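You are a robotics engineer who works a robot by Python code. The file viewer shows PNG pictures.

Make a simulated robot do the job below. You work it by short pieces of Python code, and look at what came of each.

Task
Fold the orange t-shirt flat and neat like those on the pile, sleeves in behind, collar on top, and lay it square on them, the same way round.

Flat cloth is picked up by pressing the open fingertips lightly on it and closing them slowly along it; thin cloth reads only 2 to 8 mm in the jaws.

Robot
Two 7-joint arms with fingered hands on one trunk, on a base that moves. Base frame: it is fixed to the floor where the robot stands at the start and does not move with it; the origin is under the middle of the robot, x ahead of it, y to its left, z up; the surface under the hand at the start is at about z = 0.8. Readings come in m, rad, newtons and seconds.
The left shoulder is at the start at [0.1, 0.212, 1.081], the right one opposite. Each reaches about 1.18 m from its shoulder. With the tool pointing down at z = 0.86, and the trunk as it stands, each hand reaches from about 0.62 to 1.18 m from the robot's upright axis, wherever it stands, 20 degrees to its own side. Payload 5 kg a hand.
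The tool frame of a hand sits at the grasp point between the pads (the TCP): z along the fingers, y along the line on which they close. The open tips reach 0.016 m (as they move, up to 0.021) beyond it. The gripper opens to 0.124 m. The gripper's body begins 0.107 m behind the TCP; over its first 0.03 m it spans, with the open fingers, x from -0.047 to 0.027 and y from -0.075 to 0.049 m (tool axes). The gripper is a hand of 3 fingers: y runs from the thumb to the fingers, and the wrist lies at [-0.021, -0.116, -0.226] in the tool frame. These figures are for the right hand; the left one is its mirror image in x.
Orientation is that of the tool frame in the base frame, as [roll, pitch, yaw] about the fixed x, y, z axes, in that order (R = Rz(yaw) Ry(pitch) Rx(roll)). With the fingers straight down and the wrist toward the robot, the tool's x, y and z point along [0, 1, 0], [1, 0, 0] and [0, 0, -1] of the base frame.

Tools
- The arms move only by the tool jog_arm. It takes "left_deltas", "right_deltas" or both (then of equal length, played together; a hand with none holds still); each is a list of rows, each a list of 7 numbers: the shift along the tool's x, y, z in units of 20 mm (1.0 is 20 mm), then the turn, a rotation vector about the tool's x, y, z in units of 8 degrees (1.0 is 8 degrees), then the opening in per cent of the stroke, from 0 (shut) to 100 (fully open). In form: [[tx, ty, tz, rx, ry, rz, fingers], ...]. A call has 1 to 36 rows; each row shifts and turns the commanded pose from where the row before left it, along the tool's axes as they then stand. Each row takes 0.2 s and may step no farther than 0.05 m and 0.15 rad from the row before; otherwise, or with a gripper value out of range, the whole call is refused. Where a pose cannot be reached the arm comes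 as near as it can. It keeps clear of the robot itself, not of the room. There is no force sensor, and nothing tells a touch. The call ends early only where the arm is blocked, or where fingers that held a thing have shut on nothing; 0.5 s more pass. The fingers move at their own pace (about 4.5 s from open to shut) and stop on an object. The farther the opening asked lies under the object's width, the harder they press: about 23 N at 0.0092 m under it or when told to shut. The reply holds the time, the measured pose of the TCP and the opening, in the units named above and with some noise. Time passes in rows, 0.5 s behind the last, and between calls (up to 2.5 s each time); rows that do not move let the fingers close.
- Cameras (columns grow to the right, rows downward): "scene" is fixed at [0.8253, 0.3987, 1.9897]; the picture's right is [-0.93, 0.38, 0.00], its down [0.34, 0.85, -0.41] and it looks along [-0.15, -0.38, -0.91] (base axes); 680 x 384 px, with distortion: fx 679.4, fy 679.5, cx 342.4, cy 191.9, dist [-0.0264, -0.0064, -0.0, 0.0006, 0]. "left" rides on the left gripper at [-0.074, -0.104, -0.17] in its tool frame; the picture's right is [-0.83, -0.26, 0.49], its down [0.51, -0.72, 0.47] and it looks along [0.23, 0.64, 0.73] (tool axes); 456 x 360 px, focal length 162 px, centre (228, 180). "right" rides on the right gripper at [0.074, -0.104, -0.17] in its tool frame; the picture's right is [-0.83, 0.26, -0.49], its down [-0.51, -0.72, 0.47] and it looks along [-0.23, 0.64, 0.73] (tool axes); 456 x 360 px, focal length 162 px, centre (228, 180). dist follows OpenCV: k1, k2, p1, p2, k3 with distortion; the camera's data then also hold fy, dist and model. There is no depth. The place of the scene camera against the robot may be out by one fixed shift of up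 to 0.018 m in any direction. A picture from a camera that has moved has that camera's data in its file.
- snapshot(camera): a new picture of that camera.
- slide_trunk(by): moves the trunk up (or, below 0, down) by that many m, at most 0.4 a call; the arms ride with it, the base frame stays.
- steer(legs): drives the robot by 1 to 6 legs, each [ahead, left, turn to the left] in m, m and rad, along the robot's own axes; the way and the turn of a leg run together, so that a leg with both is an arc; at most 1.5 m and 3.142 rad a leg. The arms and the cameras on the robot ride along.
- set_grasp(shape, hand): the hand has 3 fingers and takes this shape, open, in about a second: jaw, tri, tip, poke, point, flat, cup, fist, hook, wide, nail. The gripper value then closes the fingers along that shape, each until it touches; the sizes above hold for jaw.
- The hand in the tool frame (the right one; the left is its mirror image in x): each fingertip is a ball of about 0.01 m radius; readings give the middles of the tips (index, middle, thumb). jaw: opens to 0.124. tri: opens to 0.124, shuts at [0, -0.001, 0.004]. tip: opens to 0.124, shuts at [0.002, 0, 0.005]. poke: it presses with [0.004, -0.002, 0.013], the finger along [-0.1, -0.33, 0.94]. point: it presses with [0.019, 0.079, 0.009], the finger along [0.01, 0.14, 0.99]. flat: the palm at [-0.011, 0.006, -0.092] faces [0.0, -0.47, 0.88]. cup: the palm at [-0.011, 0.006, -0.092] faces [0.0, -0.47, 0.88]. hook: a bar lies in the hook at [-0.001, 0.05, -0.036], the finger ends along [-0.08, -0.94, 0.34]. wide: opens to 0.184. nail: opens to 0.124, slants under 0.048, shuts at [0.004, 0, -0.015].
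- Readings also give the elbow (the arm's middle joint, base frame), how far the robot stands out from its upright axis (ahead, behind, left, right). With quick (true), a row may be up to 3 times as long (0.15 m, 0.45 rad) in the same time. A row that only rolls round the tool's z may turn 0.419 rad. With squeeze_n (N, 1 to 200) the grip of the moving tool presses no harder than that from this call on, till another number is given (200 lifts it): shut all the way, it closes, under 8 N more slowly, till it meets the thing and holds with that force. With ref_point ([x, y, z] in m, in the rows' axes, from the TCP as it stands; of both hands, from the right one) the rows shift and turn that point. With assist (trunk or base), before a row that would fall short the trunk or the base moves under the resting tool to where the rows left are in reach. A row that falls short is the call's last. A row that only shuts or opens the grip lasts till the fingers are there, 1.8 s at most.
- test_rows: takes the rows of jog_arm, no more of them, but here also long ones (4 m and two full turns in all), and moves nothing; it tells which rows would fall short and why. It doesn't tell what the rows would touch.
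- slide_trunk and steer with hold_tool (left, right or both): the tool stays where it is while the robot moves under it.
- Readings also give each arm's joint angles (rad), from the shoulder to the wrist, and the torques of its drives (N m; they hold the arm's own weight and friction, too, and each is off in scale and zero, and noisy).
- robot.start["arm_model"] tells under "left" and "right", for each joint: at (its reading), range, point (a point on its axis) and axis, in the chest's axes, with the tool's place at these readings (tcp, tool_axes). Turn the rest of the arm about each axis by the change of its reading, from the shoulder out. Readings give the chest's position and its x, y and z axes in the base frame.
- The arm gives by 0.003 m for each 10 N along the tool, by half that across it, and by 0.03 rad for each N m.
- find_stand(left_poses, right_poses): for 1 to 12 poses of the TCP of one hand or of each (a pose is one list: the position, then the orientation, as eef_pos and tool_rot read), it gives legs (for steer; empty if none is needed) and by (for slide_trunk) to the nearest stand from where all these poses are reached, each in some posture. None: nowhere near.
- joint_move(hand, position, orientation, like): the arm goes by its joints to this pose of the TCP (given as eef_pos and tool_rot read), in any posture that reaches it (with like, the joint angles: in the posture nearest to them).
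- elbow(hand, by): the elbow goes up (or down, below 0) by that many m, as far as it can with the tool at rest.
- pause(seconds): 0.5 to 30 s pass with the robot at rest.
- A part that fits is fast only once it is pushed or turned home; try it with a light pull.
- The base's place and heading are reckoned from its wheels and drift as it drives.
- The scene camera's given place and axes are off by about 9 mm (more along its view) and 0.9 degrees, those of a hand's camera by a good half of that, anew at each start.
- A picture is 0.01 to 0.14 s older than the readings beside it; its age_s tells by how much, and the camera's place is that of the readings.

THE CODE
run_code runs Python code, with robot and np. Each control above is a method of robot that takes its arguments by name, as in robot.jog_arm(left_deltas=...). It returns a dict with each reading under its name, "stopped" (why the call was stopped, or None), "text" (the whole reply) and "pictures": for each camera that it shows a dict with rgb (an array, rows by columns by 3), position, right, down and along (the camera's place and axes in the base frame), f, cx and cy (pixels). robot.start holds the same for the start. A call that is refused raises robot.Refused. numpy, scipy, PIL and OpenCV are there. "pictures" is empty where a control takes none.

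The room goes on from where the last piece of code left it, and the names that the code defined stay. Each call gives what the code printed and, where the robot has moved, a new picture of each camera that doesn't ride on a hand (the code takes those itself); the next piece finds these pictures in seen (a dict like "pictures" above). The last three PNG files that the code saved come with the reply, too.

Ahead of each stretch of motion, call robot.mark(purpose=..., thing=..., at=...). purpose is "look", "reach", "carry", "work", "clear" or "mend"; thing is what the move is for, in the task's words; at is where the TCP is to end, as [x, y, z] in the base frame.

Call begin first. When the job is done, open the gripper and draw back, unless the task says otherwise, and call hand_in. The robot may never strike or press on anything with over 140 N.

Request:
begin()

```text
The code runs in /workdir/runs/start0.
time: 0.0
left_eef_pos: [0.6904, 0.3394, 1.0374]
left_tool_rot: [3.138, 0.002, 1.569]
left_grip_width: 0.1237
left_shape: jaw
left_fingertips: [[-0.0092, 0.0708, 0.004], [0.0163, 0.0719, 0.0052], [0.0005, -0.0717, 0.0022]]
left_joint angles: [1.803, 1.115, -0.637, 2.08, 1.194, -1.696, 0.737]
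left_joint torques: [28.94, 9.49, 14.37, 0.93, -0.18, 1.34, 0.2]
left_elbow: [0.3219, 0.6319, 1.0171]
right_eef_pos: [0.6768, -0.1635, 1.1144]
right_tool_rot: [-3.138, 0.007, 1.578]
right_grip_width: 0.1237
right_shape: jaw
right_fingertips: [[0.0095, 0.0709, 0.0047], [-0.0162, 0.072, 0.0048], [-0.0005, -0.0714, 0.0026]]
right_joint angles: [2.435, 0.895, -1.227, 2.075, 1.351, -1.705, 1.112]
right_joint torques: [28.62, -2.99, 14.69, -5.53, -0.8, 0.62, 0.01]
right_elbow: [0.414, -0.5639, 1.1669]
trunk travel left (down, up): [-0.27, 0.294]
robot x, y, heading: [0.0013, 0.0012, -0.007]
stands out: [0.78, 0.3, 0.73, 0.65]
chest position: [0.084, -0.0001, 1.0931]
chest axes: [[0.8047, 0.0, -0.5936], [0.0, 1.0, 0.0], [0.5936, 0.0, 0.8047]]
at 0 s; pictures: scene
```

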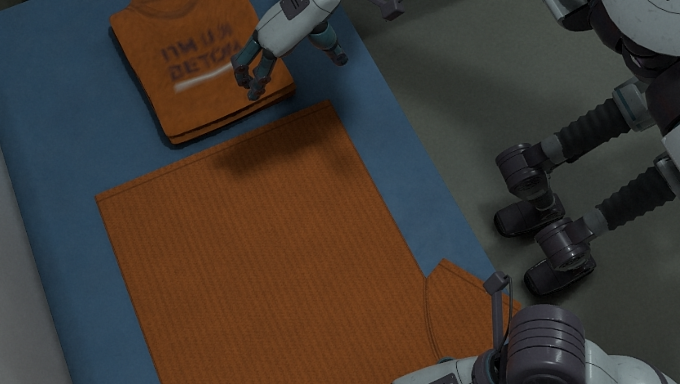

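```python
from PIL import Image
import cv2, json
print(robot.start.keys())
def snap(c):
    r=robot.snapshot(camera=c)
    return r['pictures'][c]
P={}
for c in ['scene','left','right']:
    P[c]=snap(c)
    print(c,{k:v for k,v in P[c].items() if k!='rgb'})
    im=Image.fromarray(P[c]['rgb']); im.resize((im.width*2,im.height*2),Image.LANCZOS).save(f'{c}.png')
print(robot.start['arm_model'])
```

```text
dict_keys(['stopped', 'text', 'time', 'left_eef_pos', 'left_tool_rot', 'left_grip_width', 'left_shape', 'left_fingertips', 'left_joint angles', 'left_joint torques', 'left_elbow', 'right_eef_pos', 'right_tool_rot', 'right_grip_width', 'right_shape', 'right_fingertips', 'right_joint angles', 'right_joint torques', 'right_elbow', 'trunk travel left (down, up)', 'robot x, y, heading', 'stands out', 'chest position', 'chest axes', 'pictures', 'arm_model'])
scene {'position': array([0.8253, 0.3987, 1.9897]), 'right': array([-0.926 ,  0.3774,  0.    ]), 'down': array([ 0.3449,  0.8462, -0.4062]), 'along': array([-0.1533, -0.3762, -0.9138]), 'f': 679.4, 'cx': 342.4, 'cy': 191.9, 'fy': 679.5, 'dist': array([-0.0264, -0.0064, -0.    ,  0.0006,  0.    ]), 'model': 'radial', 'age_s': 0.099}
left {'position': array([0.5855, 0.2662, 1.2076]), 'right': array([-0.2618, -0.8309, -0.4911]), 'down': array([-0.7195,  0.5072, -0.4745]), 'along': array([ 0.6433,  0.229 , -0.7305]), 'f': 162.0, 'cx': 228.0, 'cy': 180.0, 'age_s': 0.122}
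right {'position': array([ 0.5734, -0.0881,  1.2837]), 'right': array([ 0.2685, -0.8246,  0.4978]), 'down': array([-0.7206, -0.515 , -0.4644]), 'along': array([ 0.6393, -0.234 , -0.7325]), 'f': 162.0, 'cx': 228.0, 'cy': 180.0, 'age_s': 0.102}
{'left': {'at': [1.80223, 1.11579, -0.63757, 2.08008, 1.19398, -1.69663, 0.73705], 'range': [[-1.15192, 2.96706], [-0.40143, 2.56563], [-2.56563, 2.56563], [0.03491, 2.51327], [-2.86234, 2.86234], [-2.00713, 2.00713], [-3.00197, 3.00197]], 'point': [[0.02, 0.1279, 0.0], [0.02, 0.2117, 0.0], [0.0814, 0.3406, 0.0145], [0.2367, 0.6321, 0.0807], [0.268, 0.5615, 0.2044], [0.2935, 0.3614, 0.4269], [0.3463, 0.3613, 0.4114]], 'axis': [[0.0, -1.0, 0.0], [-0.2293, 0.0, 0.9733], [-0.4277, -0.8983, -0.1008], [0.8391, -0.3531, -0.4138], [-0.0849, 0.6663, -0.7409], [-0.1909, -0.7407, -0.6442], [-0.9595, 0.0024, 0.2816]], 'slides': [False, False, False, False, False, False, False], 'tcp': [0.5209, 0.3395, 0.3151], 'tool_axes': [[0.0022, 1.0, -0.001], [0.8023, -0.0011, 0.5969], [0.5969, -0.0021, -0.8023]]}, 'right': {'at': [2.43491, 0.89588, -1.22766, 2.07589, 1.35158, -1.70519, 1.1116], 'range': [[-1.15192, 2.96706], [-0.40143, 2.56563], [-2.56563, 2.56563], [0.03491, 2.51327], [-2.86234, 2.86234], [-2.00713, 2.00713], [-3.00197, 3.00197]], 'point': [[0.02, -0.128, 0.0], [0.02, -0.2117, 0.0], [0.0782, -0.3238, 0.0682], [0.222, -0.5641, 0.2553], [0.2383, -0.4523, 0.3474], [0.2375, -0.1842, 0.4827], [0.2902, -0.1843, 0.4668]], 'axis': [[0.0, -1.0, 0.0], [0.7606, 0.0, -0.6493], [0.4057, -0.7808, 0.4752], [-0.8868, -0.2102, 0.4117], [-0.0025, 0.8927, 0.4506], [0.2584, -0.4347, 0.8627], [0.9576, -0.0022, -0.2879]], 'slides': [False, False, False, False, False, False, False], 'tcp': [0.4643, -0.1638, 0.3691], 'tool_axes': [[-0.0007, 1.0, -0.0098], [0.8063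, 0.0063, 0.5915], [0.5915, -0.0075, -0.8063]]}}
at 0 s; pictures: scene.png, left.png, right.png
```

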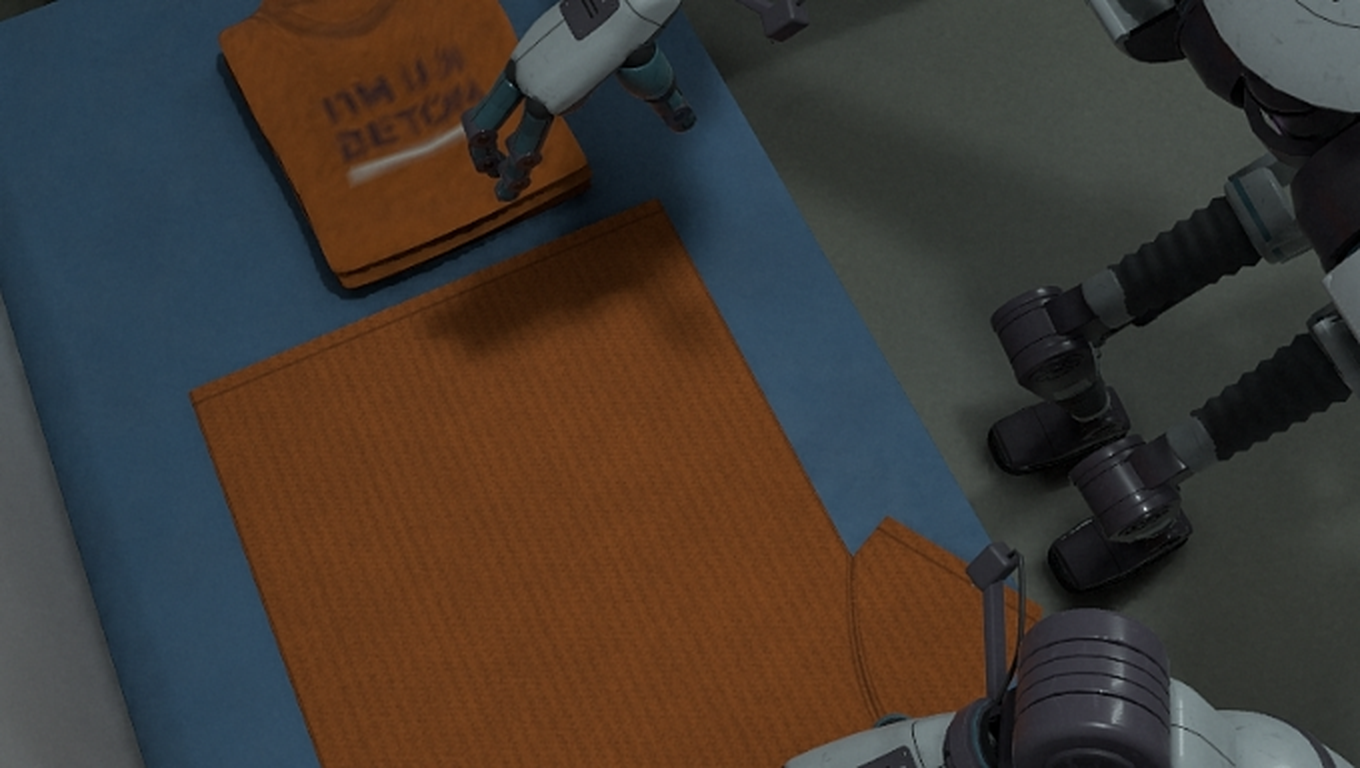

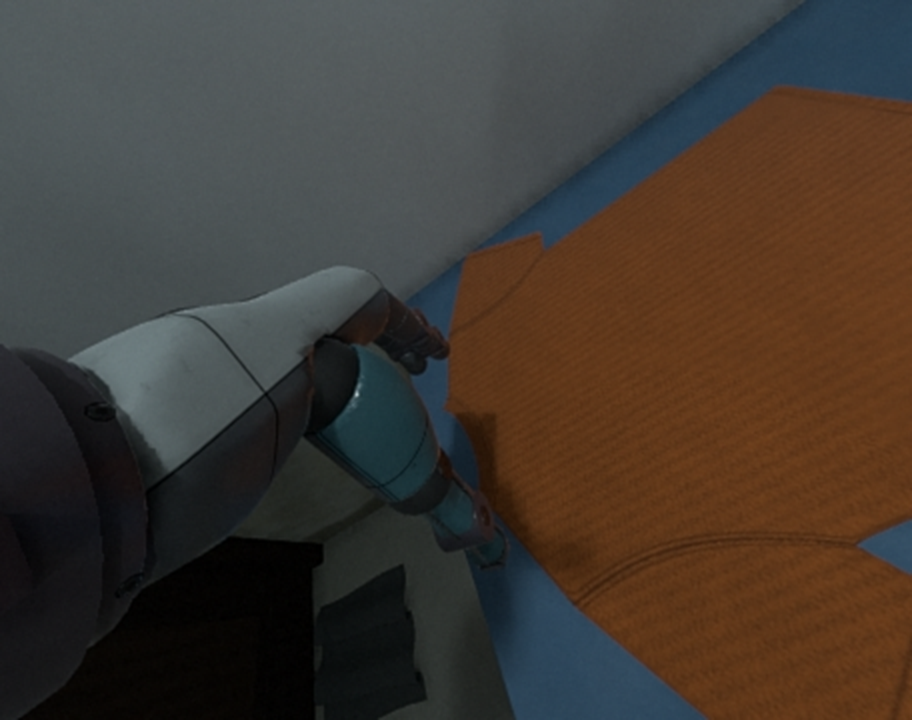

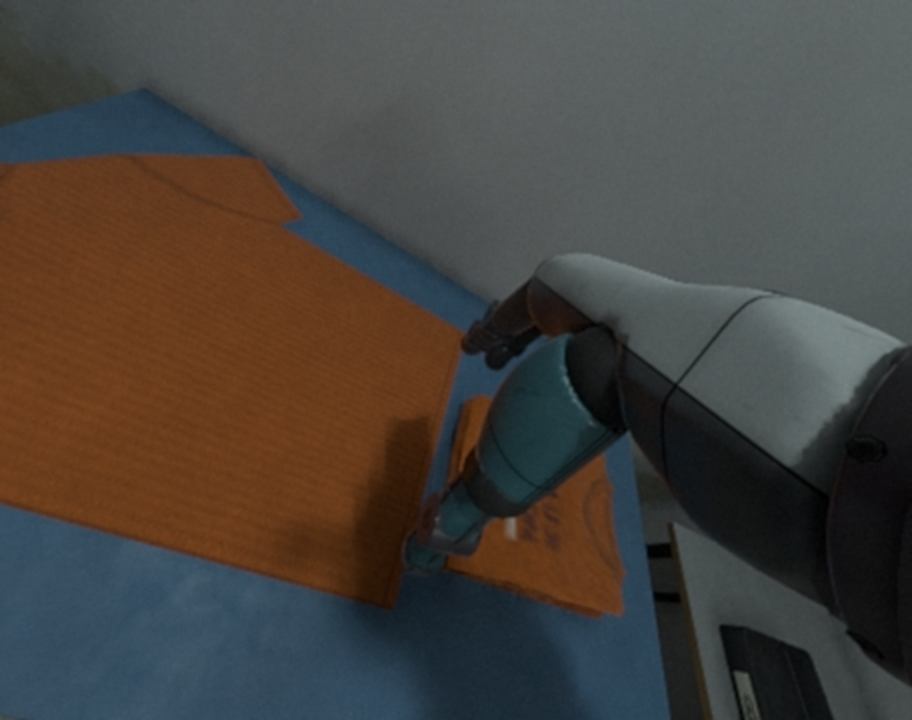

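```python
def proj(p,X):
    X=np.asarray(X,float); d=X-p['position']
    x=d@p['right']; y=d@p['down']; z=d@p['along']
    z=np.where(z>1e-3,z,np.nan)
    x=x/z;y=y/z
    if 'dist' in p:
        k1,k2,p1,p2,k3=p['dist']; r2=x*x+y*y
        f=1+k1*r2+k2*r2*r2+k3*r2**3
        x,y=x*f+2*p1*x*y+p2*(r2+2*x*x), y*f+p1*(r2+2*y*y)+2*p2*x*y
    return np.stack([p['cx']+p['f']*x,p['cy']+p.get('fy',p['f'])*y],-1)
def ray(p,u,v):
    K=np.array([[p['f'],0,p['cx']],[0,p.get('fy',p['f']),p['cy']],[0,0,1]])
    x,y=cv2.undistortPoints(np.array([[[u,v]]],float),K,np.array(p.get('dist',np.zeros(5)),float))[0,0]
    d=x*p['right']+y*p['down']+p['along']; return d/np.linalg.norm(d)
def bp(p,u,v,z=0.8):
    d=ray(p,u,v); return p['position']+d*(z-p['position'][2])/d[2]
def ortho(p,z=0.8,xr=(0.25,1.4),yr=(-0.7,0.85),s=700,gain=1.6,grid=True):
    W=int((yr[1]-yr[0])*s);H=int((xr[1]-xr[0])*s)
    yy,xx=np.meshgrid(yr[1]-np.arange(W)/s,xr[1]-np.arange(H)/s)
    uv=proj(p,np.stack([xx,yy,np.full_like(xx,z)],-1)); uv=np.nan_to_num(uv,nan=-10).astype(np.float32)
    im=cv2.remap(p['rgb'],uv[...,0],uv[...,1],cv2.INTER_CUBIC)
    im=np.clip(im*gain,0,255).astype(np.uint8)
    if grid:
        o=im.copy()
        for x in np.arange(np.ceil(xr[0]*10)/10,xr[1],0.1):
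            r=int(round((xr[1]-x)*s)); cv2.line(o,(0,r),(W,r),(255,255,255),1); cv2.putText(im,f'{x:.1f}',(2,r-2),0,0.45,(255,255,0),1); cv2.putText(o,f'{x:.1f}',(2,r-2),0,0.45,(255,255,0),1)
        for y in np.arange(np.ceil(yr[0]*10)/10,yr[1],0.1):
            c=int(round((yr[1]-y)*s)); cv2.line(o,(c,0),(c,H),(255,255,255),1); cv2.putText(im,f'{y:.1f}',(c+2,12),0,0.45,(255,255,0),1); cv2.putText(o,f'{y:.1f}',(c+2,12),0,0.45,(255,255,0),1)
        im=cv2.addWeighted(im,0.75,o,0.25,0)
    return im
def save(im,n): Image.fromarray(im).save(n)
for c in P: save(ortho(P[c]),f'o_{c}.png')
P0=dict(P)
```

```text
at 0 s; pictures: o_scene.png, o_left.png, o_right.png
```

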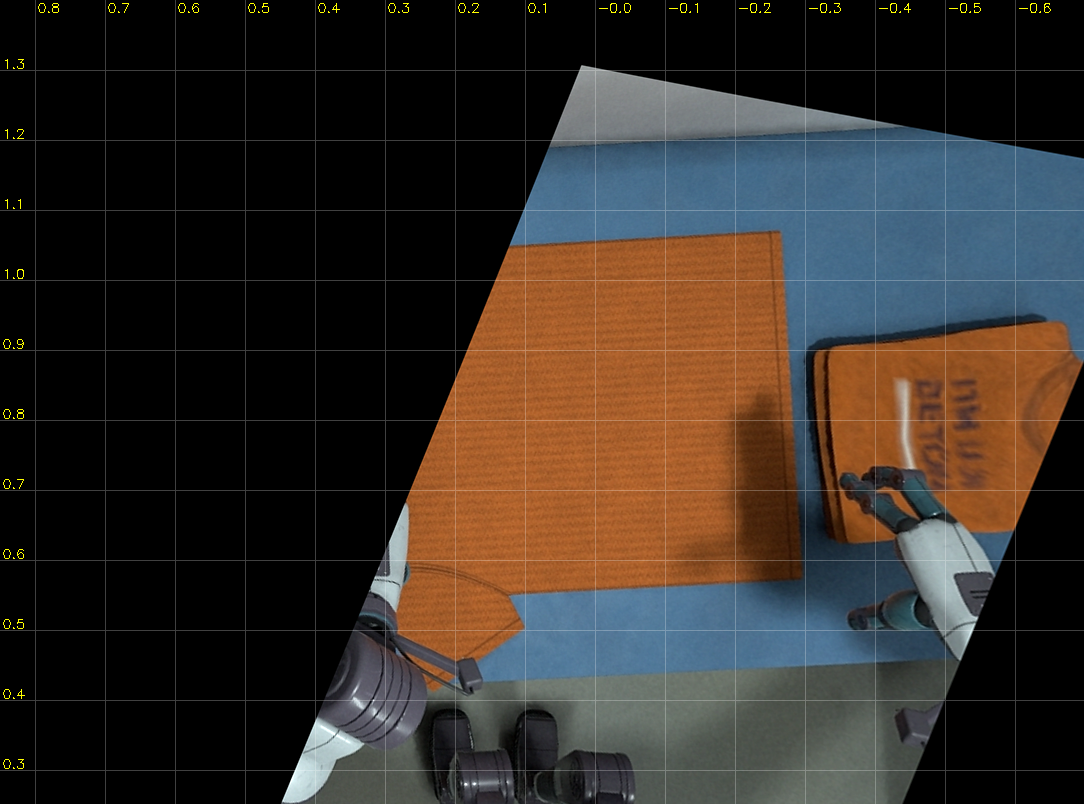

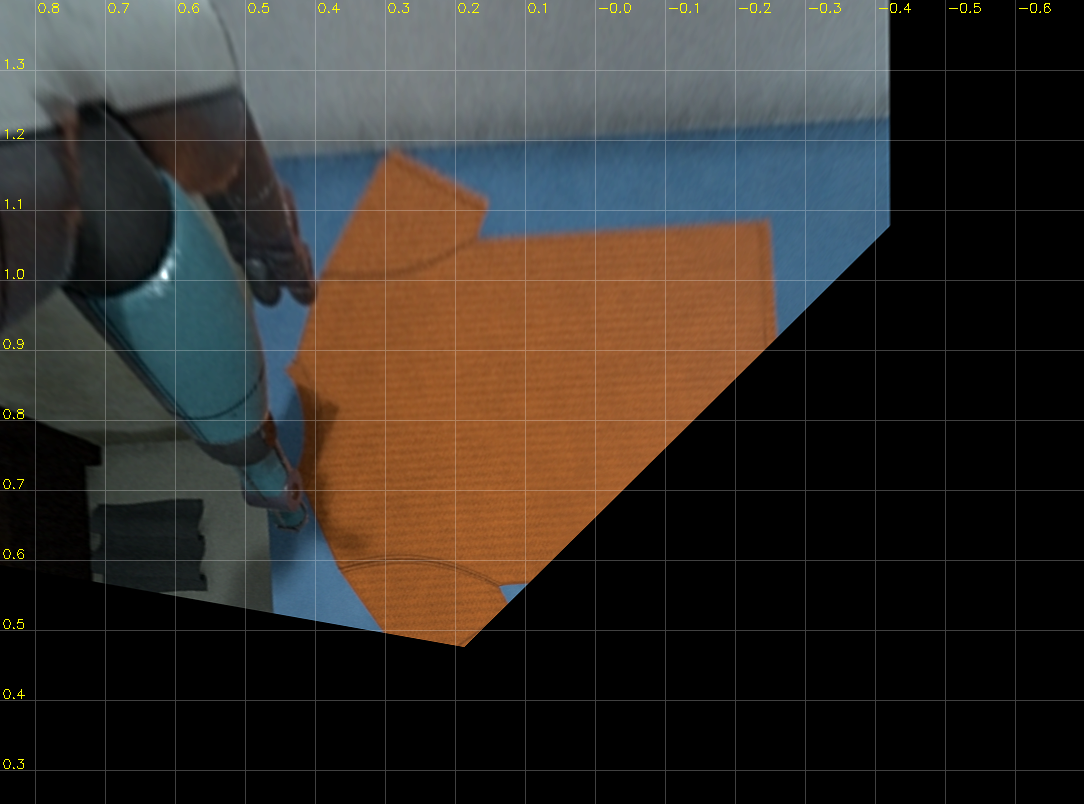

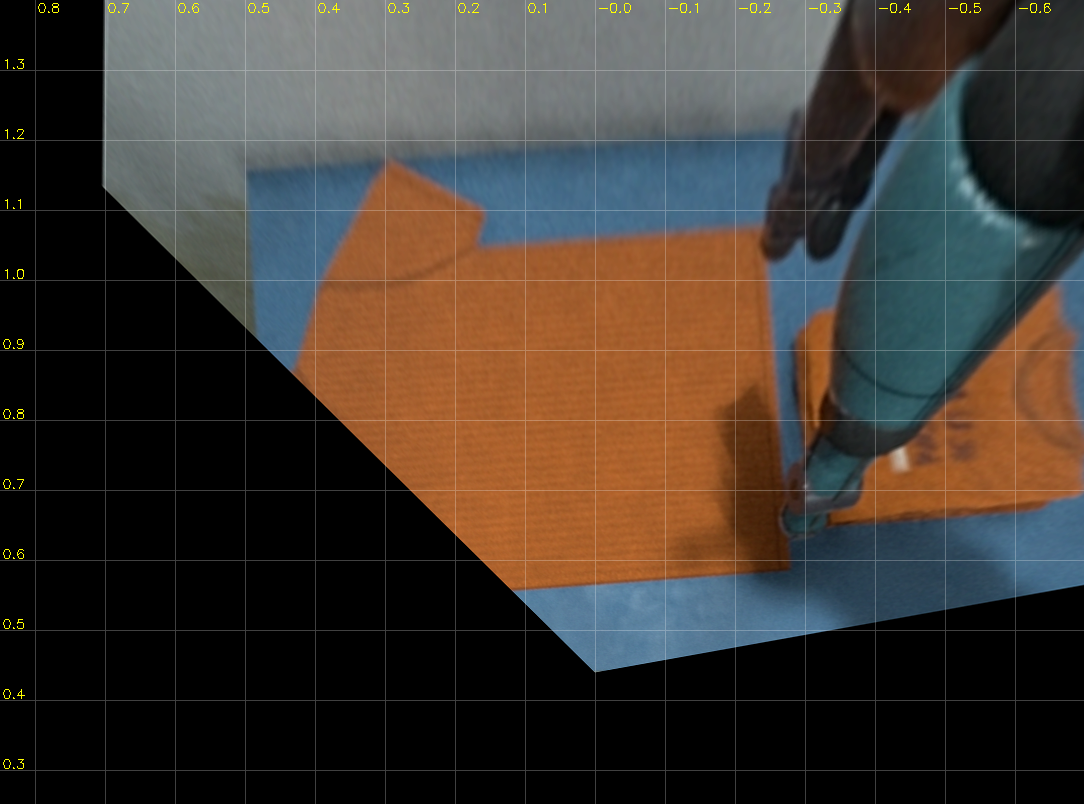

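```python
def snapavg(c,n=6):
    ps=[snap(c) for _ in range(n)]
    p=dict(ps[-1]); p['rgb']=np.mean([q['rgb'].astype(float) for q in ps],0).round().astype(np.uint8)
    for k in ['position','right','down','along']: p[k]=np.mean([q[k] for q in ps],0)
    return p
P0={c:snapavg(c) for c in ['scene','left','right']}
def crop(p,u0,v0,u1,v1,s=5,gain=1.8,step=20):
    im=p['rgb'][v0:v1,u0:u1]; im=cv2.resize(im,None,fx=s,fy=s,interpolation=cv2.INTER_CUBIC)
    im=np.clip(im*gain,0,255).astype(np.uint8)
    for u in range((u0//step+1)*step,u1,step):
        c=int((u-u0+0.5)*s); cv2.line(im,(c,0),(c,8),(255,255,0),1); cv2.putText(im,str(u),(c-12,20),0,0.4,(255,255,0),1)
    for v in range((v0//step+1)*step,v1,step):
        r=int((v-v0+0.5)*s); cv2.line(im,(0,r),(8,r),(255,255,0),1); cv2.putText(im,str(v),(10,r+4),0,0.4,(255,255,0),1)
    return im
save(crop(P0['scene'],80,0,350,220,s=4),'a.png')
save(crop(P0['right'],180,150,340,330,s=6),'b.png')
save(crop(P0['left'],200,100,340,320,s=5),'c.png')
```

```text
at 0 s; pictures: a.png, b.png, c.png
```

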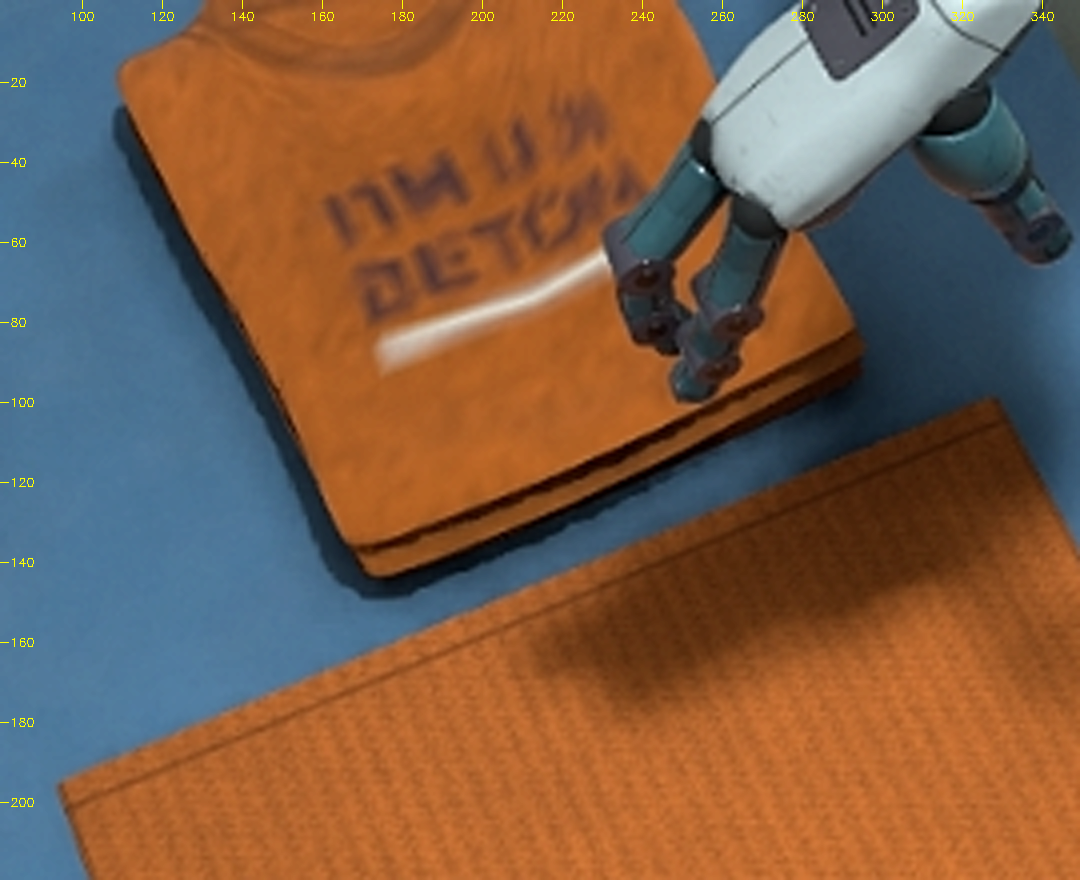

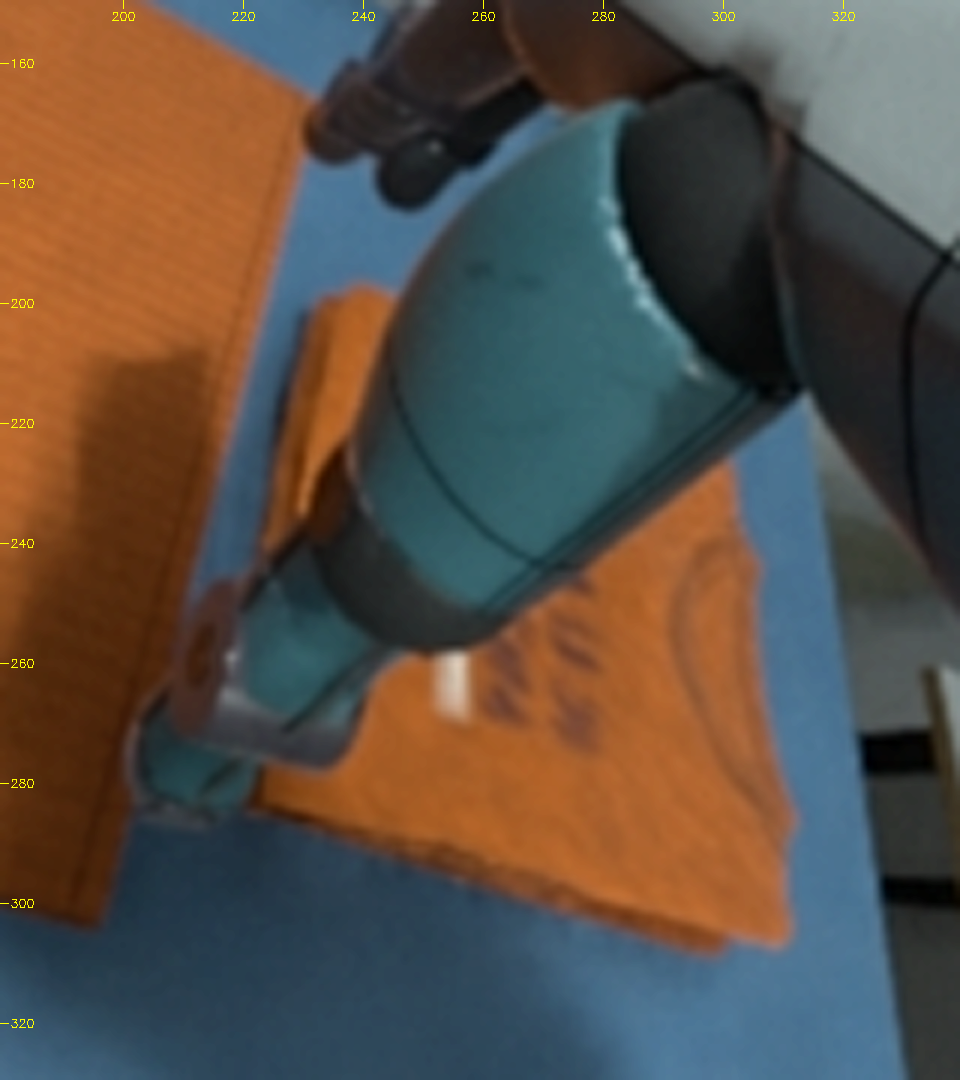

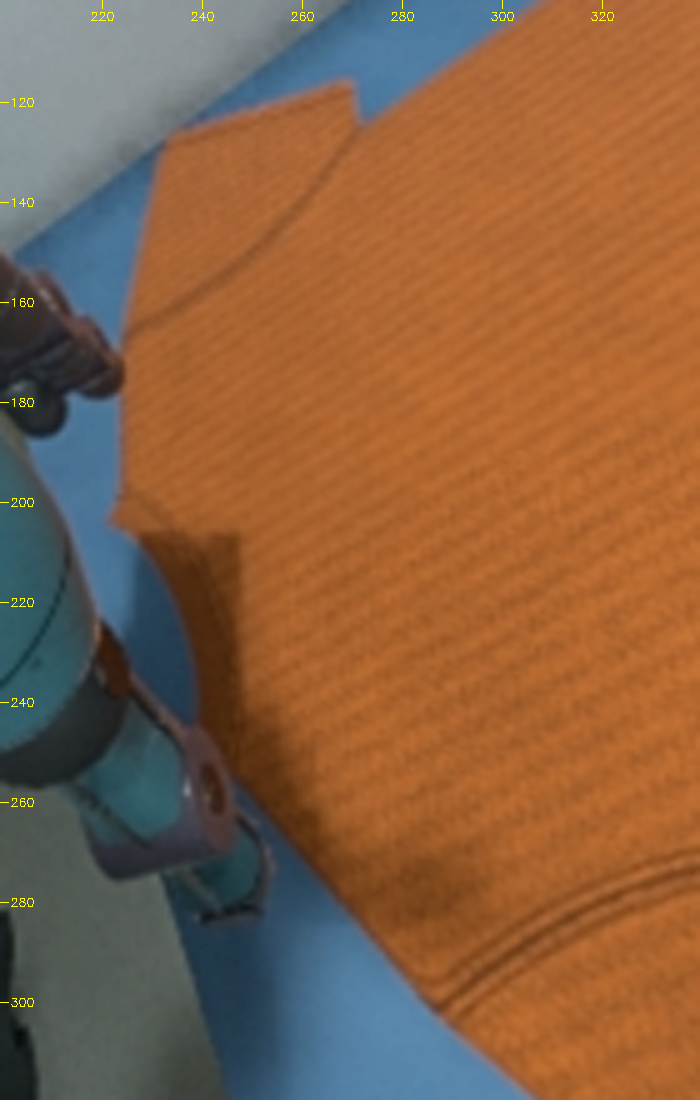

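```python
save(crop(P0['right'],0,30,180,140,s=6),'a.png')
save(crop(P0['left'],330,20,456,340,s=3),'b.png')
save(crop(P0['scene'],390,230,560,384,s=5),'c.png')
```

```text
at 0 s; pictures: a.png, b.png, c.png
```

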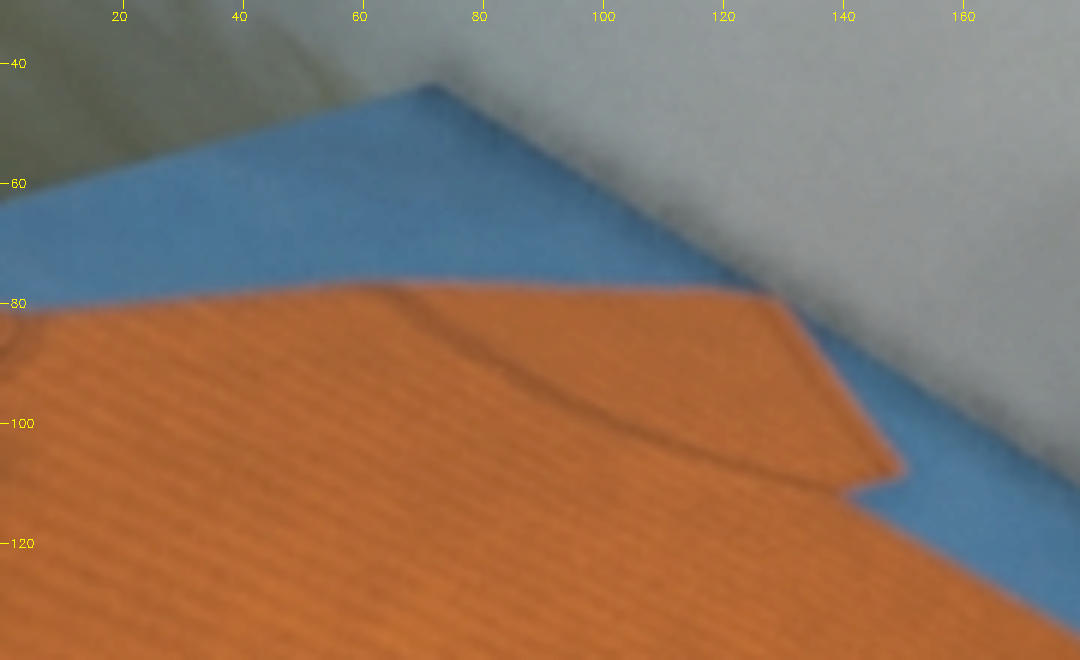

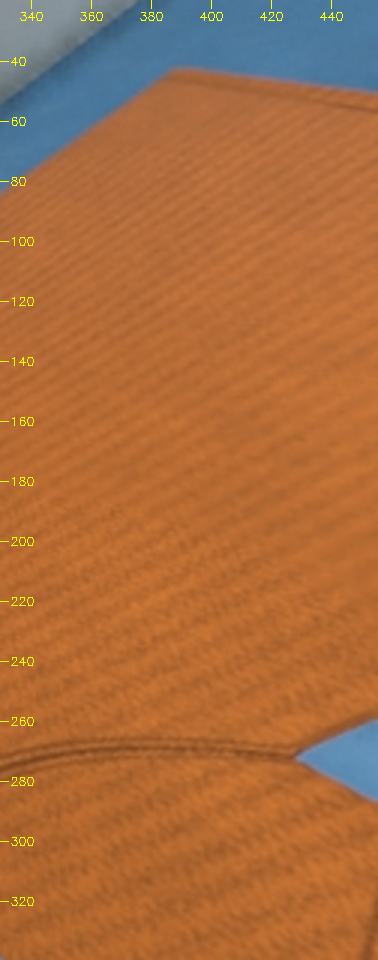

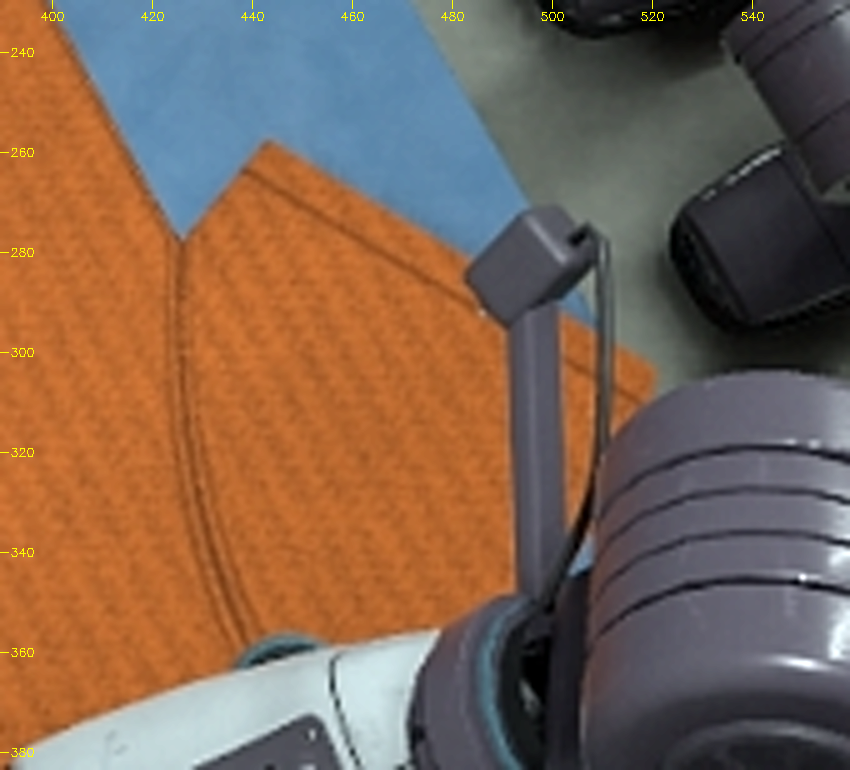

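```python
from scipy.spatial.transform import Rotation as Ro
from scipy.optimize import least_squares
def Rm(rpy): return Ro.from_euler('xyz',rpy).as_matrix()
obs={ # name: {cam:(u,v)}
 'hemF':{'scene':(94.3,196.3),'right':(232,166.2),'left':(387,41.8)},
 'hemN':{'scene':(328.8,98.8),'right':(196.2,304.2)},
 'pitN':{'scene':(426,277.3),'left':(427.3,272)},
 'pitF':{'left':(271.3,124.7),'right':(139.8,112)},
 'slvLoF':{'left':(270,115.3),'right':(151,108.2)},
 'slvTipF':{'left':(232,127),'right':(129,78)},
 'shF':{'left':(224,166.5),'right':(62,76.3)},
 'slvLoN':{'scene':(443,257.5)},
 'slvTipN':{'scene':(521,303)},
 'shN':{'left':(287,301.5)},
 'neckF':{'left':(221,203.7)},
 'tabFL':{'right':(71.5,43.2)},
}
pobs={'pFL':{'scene':(167.5,136),'right':(238,197)},
 'pK':{'scene':(228.8,23.8),'right':(277.5,274.5)},
 'pneckF':{'scene':(130,5),'right':(304,240)},
 'pcol':{'scene':(167,18.5),'right':(293,260)},
}
def adj(p,d):
    q=dict(p); R=Ro.from_rotvec(d[3:]).as_matrix(); q['position']=p['position']+d[:3]
    for k in ['right','down','along']: q[k]=R@p[k]
    return q
cams=['scene','left','right']; sig={'scene':[.012]*3+[.012]*3,'left':[.004]*3+[.007]*3,'right':[.004]*3+[.007]*3}
S=robot.start
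RR=Rm(S['right_tool_rot']); tips=[np.array(S['right_eef_pos'])+RR@np.array(t) for t in S['right_fingertips']]
print([proj(P0['scene'],t) for t in tips])
tipobs={0:(252.5,94.5),2:(341.5,59.5)}
names=list(obs); pn=list(pobs)
def res(x):
    C={c:adj(P0[c],x[6*i:6*i+6]) for i,c in enumerate(cams)}; z=x[18]; r=[(z-0.8)/0.02]
    for i,c in enumerate(cams): r+=list(x[6*i:6*i+6]/sig[c])
    for j,n in enumerate(names):
        X=[x[19+2*j],x[20+2*j],z]
        for c,uv in obs[n].items(): r+=list((proj(C[c],X)-uv)/0.7)
    o=19+2*len(names)
    for j,n in enumerate(pn):
        X=x[o+3*j:o+3*j+3]
        for c,uv in pobs[n].items(): r+=list((proj(C[c],X)-uv)/2)
    for k,uv in tipobs.items(): r+=list((proj(C['scene'],tips[k])-uv)/2.5)
    return np.array(r)
x0=np.r_[np.zeros(18),0.8,np.concatenate([bp(P0[list(obs[n])[0]],*list(obs[n].values())[0])[:2] for n in names]),np.concatenate([bp(P0['scene'],*pobs[n]['scene'],0.83) for n in pn])]
s=least_squares(res,x0); x=s.x; cov=np.linalg.inv(s.jac.T@s.jac)
np.set_printoptions(precision=4,suppress=True,linewidth=150)
print(s.cost,x[:18].reshape(3,6),x[18],cov[18,18]**.5)
K={n:x[19+2*j:21+2*j] for j,n in enumerate(names)}
for n in K: print(n,K[n])
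o=19+2*len(names)
for j,n in enumerate(pn): print(n,x[o+3*j:o+3*j+3])
D={c:x[6*i:6*i+6] for i,c in enumerate(cams)}
```

```text
[array([251.97754764, 101.43031997]), array([245.67745799,  88.26977322]), array([336.62647138,  64.91801127])]
6.897980790830441 [[ 0.0009  0.0043 -0.0001  0.0058 -0.0047  0.0063]
 [-0.0028 -0.0028  0.0004 -0.0027  0.0039  0.0003]
 [-0.0004 -0.001   0.0017 -0.0012 -0.0034 -0.0064]] 0.8050402300605508 0.007484442225689784
hemF [ 1.0789 -0.2447]
hemN [ 0.5866 -0.2786]
pitN [0.5593 0.1351]
pitF [1.051  0.1657]
slvLoF [1.0996 0.1498]
slvTipF [1.1774 0.2912]
shF [0.9983 0.386 ]
slvLoN [0.5148 0.1123]
slvTipN [0.4221 0.2409]
shN [0.5838 0.3599]
neckF [0.8642 0.4372]
tabFL [1.1578 0.4915]
pFL [ 0.9096 -0.2891  0.8525]
pK [ 0.7222 -0.4856  0.8622]
pneckF [ 0.8983 -0.6244  0.8465]
pcol [ 0.8347 -0.6308  0.7694]
at 0 s; pictures: none, as the robot has not moved
```

```python
Sc=adj(P0['scene'],D['scene']); Rc=adj(P0['right'],D['right'])
a=ortho(Sc,z=0.85,xr=(0.55,1.05),yr=(-0.75,-0.2),s=1200); b=ortho(Rc,z=0.85,xr=(0.55,1.05),yr=(-0.75,-0.2),s=1200)
save(np.hstack([a,b]),'a.png')
for n,uv in dict(NL=(293.3,81.5),FL=(167.5,136),FR=(109,16.5),nF=(130,5),Nedge=(249,0)).items(): print(n,bp(Sc,*uv,0.85))
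for n,uv in dict(NR=(310.8,307.2),nN=(312,286),nF=(305.5,243)).items(): print(n,bp(Rc,*uv,0.85))
print(S['text'][:200])
import inspect
print([m for m in dir(robot) if not m.startswith('_')])
dn=[np.pi,0,np.pi/2]
for nm,L,R in [('far',[[1.12,0.28,0.815]+dn,[0.72,0.27,0.83]+dn,[0.93,0.27,1.0]+dn],[[1.06,-0.22,0.815]+dn,[0.86,-0.24,0.83]+dn]),
               ('near',[[0.46,0.24,0.815]+dn,[0.87,0.26,0.83]+dn,[0.65,0.25,1.0]+dn],[[0.60,-0.26,0.815]+dn,[0.79,-0.24,0.83]+dn])]:
    r=robot.find_stand(left_poses=L,right_poses=R); print(nm,r['text'])
```

```text
NL [ 0.6455 -0.3158  0.85  ]
FL [ 0.9098 -0.291   0.85  ]
FR [ 0.9462 -0.6088  0.85  ]
nF [ 0.898  -0.6211  0.85  ]
Nedge [ 0.6626 -0.5392  0.85  ]
NR [ 0.68   -0.6391  0.85  ]
nN [ 0.7431 -0.6509  0.85  ]
nF [ 0.8867 -0.6283  0.85  ]
time: 0.0
left_eef_pos: [0.6904, 0.3394, 1.0374]
left_tool_rot: [3.138, 0.002, 1.569]
left_grip_width: 0.1237
left_shape: jaw
left_fingertips: [[-0.0092, 0.0708, 0.004], [0.0163, 0.0719, 0.0052], [0.0
['Refused', 'start']
far legs: [[0.15, 0.075, 0.0]]
by: 0.0
near legs: []
by: 0.2
at 0 s; pictures: scene, a.png
```

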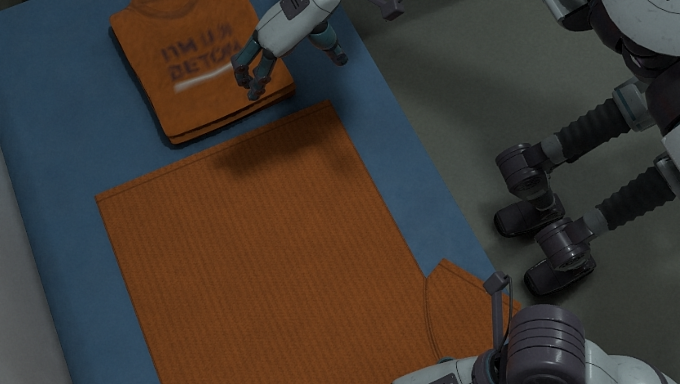

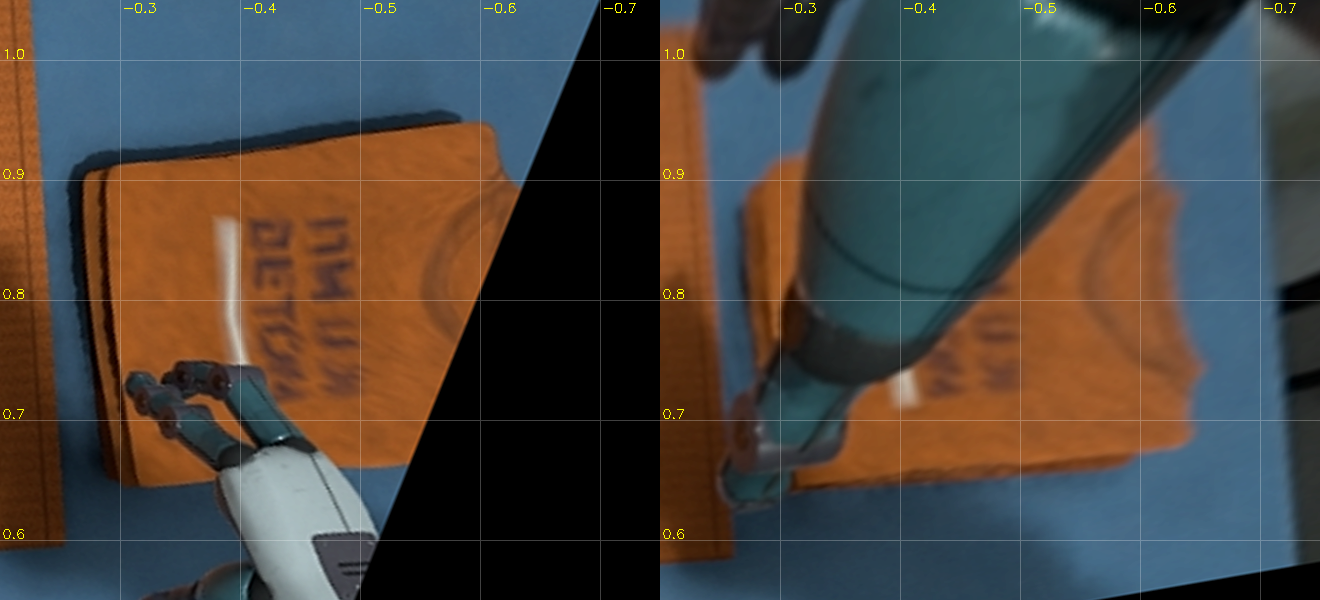

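```python
O=np.array([0.8328,-0.2617]); ang=np.radians(3.8)
ev=np.array([np.cos(ang),np.sin(ang)]); eu=np.array([-np.sin(ang),np.cos(ang)])
def W(v,u,z): return np.r_[O+v*ev+u*eu,z]
def VU(p): d=np.asarray(p)[:2]-O; return np.array([d@ev,d@eu])
def Rdown(yaw=0,tilt=0,roll=0):
    # yaw: heading of tool y; tilt about tool x, roll about tool y
    return Rm([np.pi,0,np.pi/2+yaw])@Ro.from_rotvec([tilt,0,0]).as_matrix()@Ro.from_rotvec([0,roll,0]).as_matrix()
def pose(p,R): return list(map(float,p))+list(map(float,Ro.from_matrix(R).as_euler('xyz')))
H=['left','right']
last=robot.start
cmd={h:[np.array(last[h+'_eef_pos']),Rm(last[h+'_tool_rot']),0.124] for h in H}
def sync(r=None,hs=H):
    r=r or last
    for h in hs: cmd[h][0]=np.array(r[h+'_eef_pos']); cmd[h][1]=Rm(r[h+'_tool_rot'])
def rows(h,path,start=None):
    p,R,g=start or cmd[h]; out=[]
    for q,Q,w in path:
        out.append([float(a) for a in np.r_[R.T@(q-p)/0.02,Ro.from_matrix(R.T@Q).as_rotvec()/np.radians(8),np.clip(w/0.124*100,0,100)]]); p,R=q,Q
    return out
def show(r):
    print('t',r['time'],'stopped',r['stopped'])
    for h in H:
        p=np.array(r[h+'_eef_pos']); print(h,p,'err',(p-cmd[h][0])*1000,'rot',Ro.from_matrix(cmd[h][1].T@Rm(r[h+'_tool_rot'])).as_rotvec(),'w',r[h+'_grip_width'],'vu',VU(p))
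def go(L=None,R=None,quiet=False,**kw):
    global last
    a={}
    if L is not None: a['left_deltas']=rows('left',L)
    if R is not None: a['right_deltas']=rows('right',R)
    r=robot.jog_arm(**a,**kw); last=r
    if L is not None: cmd['left']=list(L[-1])
    if R is not None: cmd['right']=list(R[-1])
    if not quiet or r['stopped']: show(r)
    return r
def test(L=None,R=None):
    a={}
    if L is not None: a['left_deltas']=rows('left',L)
    if R is not None: a['right_deltas']=rows('right',R)
    r=robot.test_rows(**a); print(r['text']); return r
from scipy.interpolate import CubicSpline,PchipInterpolator
from scipy.spatial.transform import Slerp
def ease(t): return t*t*(3-2*t)
def spline(start,wps,n,ez=True):
    # wps: list of (p,R,w); smooth path through them
    A=[start]+list(wps); Pp=np.array([a[0] for a in A])
    d=[max(np.linalg.norm(A[i+1][0]-A[i][0]),0.2*np.linalg.norm(Ro.from_matrix(A[i][1].T@A[i+1][1]).as_rotvec()),1e-4) for i in range(len(A)-1)]
    s=np.r_[0,np.cumsum(d)]; s/=s[-1]
    f=PchipInterpolator(s,Pp); sl=Slerp(s,Ro.from_matrix([a[1] for a in A])); ws=[a[2] for a in A]
    t=np.arange(1,n+1)/n
    if ez: t=0.3*t+0.7*ease(t)
    t=np.clip(t,0,1)
    return [(f(k),sl(k).as_matrix(),float(np.interp(k,s,ws))) for k in t]
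AM=robot.start['arm_model']
def fk(h,r,q=None):
    m=AM[h]; q=np.array(r[h+'_joint angles'] if q is None else q); T=np.eye(4); pts=[];axs=[]
    for i in range(7):
        a=np.array(m['axis'][i]); a/=np.linalg.norm(a); p=np.array(m['point'][i])
        pts.append(T[:3,:3]@p+T[:3,3]); axs.append(T[:3,:3]@a)
        Rr=Ro.from_rotvec(a*(q[i]-m['at'][i])).as_matrix(); M=np.eye(4); M[:3,:3]=Rr; M[:3,3]=p-Rr@p; T=T@M
    C=np.array(r['chest axes']).T; c=np.array(r['chest position'])
    tcp=C@(T[:3,:3]@m['tcp']+T[:3,3])+c; Rt=C@T[:3,:3]@np.array(m['tool_axes']).T
    pts=np.array(pts)@C.T+c; axs=np.array(axs)@C.T
    J=np.array([np.cross(axs[i],tcp-pts[i]) for i in range(7)]).T
    return tcp,Rt,pts,axs,J
print(fk('left',last)[0],fk('right',last)[0])
rs=[robot.snapshot(camera='left') for _ in range(3)]
print(rs[0].keys()); print(rs[0]['text'])
R0=Rdown(ang)
Lp=[pose(W(v,0.52,z),R0) for v,z in [(-0.325,0.815),(-0.325,0.88),(-0.25,0.92),(-0.133,0.96),(0,0.88),(0.05,0.82),(0.14,0.83),(0.15,0.92)]]
Rp=[pose(W(v,0.03,z),R0) for v,z in [(-0.21,0.815),(-0.21,0.88),(-0.133,0.88),(-0.07,0.82),(0,0.83),(0.03,0.92)]]
print(robot.find_stand(left_poses=Lp,right_poses=Rp)['text'])
test([(W(-0.325,0.52,0.9),R0,0.04),(W(-0.325,0.52,0.815),R0,0.04)],[(W(-0.21,0.03,0.9),R0,0.04),(W(-0.21,0.03,0.815),R0,0.04)])
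```

```text
[0.6905 0.3389 1.0382] [ 0.6771 -0.1635  1.1151]
dict_keys(['stopped', 'text', 'taken', 'pictures'])
taken
legs: [[0.075, -0.3, 0.0]]
by: 0.0
left hand would fall short: row 1, 2 (row 1: joint 4 at its end (1 is at the shoulder); short by 0.099 m and 0.017 rad; the last pose is in reach with the trunk moved by 0.2 m; with assist the robot looks for a place from which the rows are in reach)
left fingertips at the last pose, as now bent (base frame): [[0.546, 0.231, 0.811], [0.545, 0.256, 0.81], [0.402, 0.231, 0.813]]
right fingertips at the last pose, as now bent (base frame): [[0.692, -0.233, 0.811], [0.694, -0.257, 0.81], [0.55, -0.251, 0.813]]
at 0 s; pictures: scene
```

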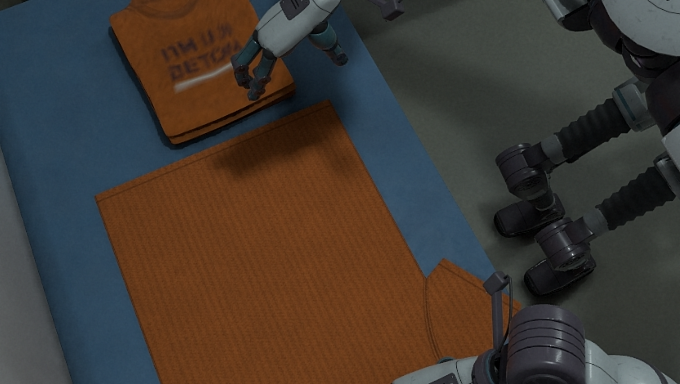

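```python
def sh(path,d): return [(p-np.r_[d,0],R,w) for p,R,w in path]
Ln=[(W(v,0.52,z),R0,0.04) for v,z in [(-0.325,0.9),(-0.325,0.81),(-0.31,0.86),(-0.25,0.92),(-0.133,0.96),(0,0.88),(0.05,0.82),(0.14,0.83),(0.15,0.92)]]
Rn=[(W(v,0.03,z),R0,0.04) for v,z in [(-0.21,0.9),(-0.21,0.81),(-0.2,0.84),(-0.18,0.86),(-0.133,0.88),(-0.1,0.85),(-0.07,0.82),(0,0.83),(0.03,0.92)]]
def t1(L,R):
    a={}
    if L is not None: a['left_deltas']=rows('left',L)
    if R is not None: a['right_deltas']=rows('right',R)
    t=robot.test_rows(**a)['text']; return '\n'.join(l for l in t.split('\n') if 'fingertips at' not in l)
for d in [(-0.1,0),(-0.13,0),(-0.16,0),(-0.13,-0.05),(-0.1,-0.1)]:
    print(d,t1(sh(Ln,d),sh(Rn,d)))
Lf=[(W(v,0.52,z),R0,0.04) for v,z in [(0.31,0.9),(0.31,0.81),(0.3,0.86),(0.25,0.92),(0.133,0.96),(0,0.88),(-0.05,0.82),(-0.14,0.83),(-0.15,0.92)]]
Rf=[(W(v,0.03,z),R0,0.04) for v,z in [(0.21,0.9),(0.21,0.81),(0.2,0.84),(0.18,0.86),(0.133,0.88),(0.1,0.85),(0.07,0.82),(0,0.83),(-0.03,0.92)]]
for d in [(0,0),(0.04,0),(0.08,0),(0.12,0)]:
    print(d,t1(sh(Lf,d),sh(Rf,d)))
```

```text
(-0.1, 0) every row is in reach
(-0.13, 0) every row is in reach
(-0.16, 0) every row is in reach
(-0.13, -0.05) every row is in reach
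(-0.1, -0.1) every row is in reach
(0, 0) every row is in reach
(0.04, 0) every row is in reach
(0.08, 0) every row is in reach
(0.12, 0) left hand would fall short: row 8, 9 (row 8: joint 4 at its end (1 is at the shoulder); short by 0.029 m and 0.0 rad; the last pose is in reach with the trunk moved by -0.15 m; with assist the robot looks for a place from which the rows are in reach)
at 0 s; pictures: scene
```

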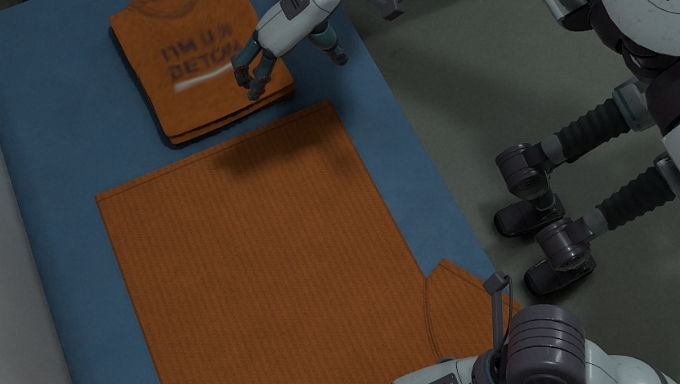

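```python
im=P0['right']['rgb'][0:90,0:120].astype(float); im=np.clip((im-30)*3,0,255).astype(np.uint8)
save(cv2.resize(im,None,fx=8,fy=8,interpolation=cv2.INTER_CUBIC),'a.png')
Lc=adj(P0['left'],D['left'])
for uv in [(60,45),(45,32),(20,13),(5,2)]: p=bp(Rc,*uv,0.0); print(p,VU(p))
save(crop(P0['left'],100,200,260,360,s=5,gain=2.5),'b.png')
```

```text
[2.0246 1.4704 0.    ] [1.304  1.6493]
[2.0597 1.6283 0.    ] [1.3495 1.8045]
[2.0863 1.8553 0.    ] [1.391  2.0293]
[2.0971 1.9817 0.    ] [1.4102 2.1547]
at 0 s; pictures: a.png, b.png
```

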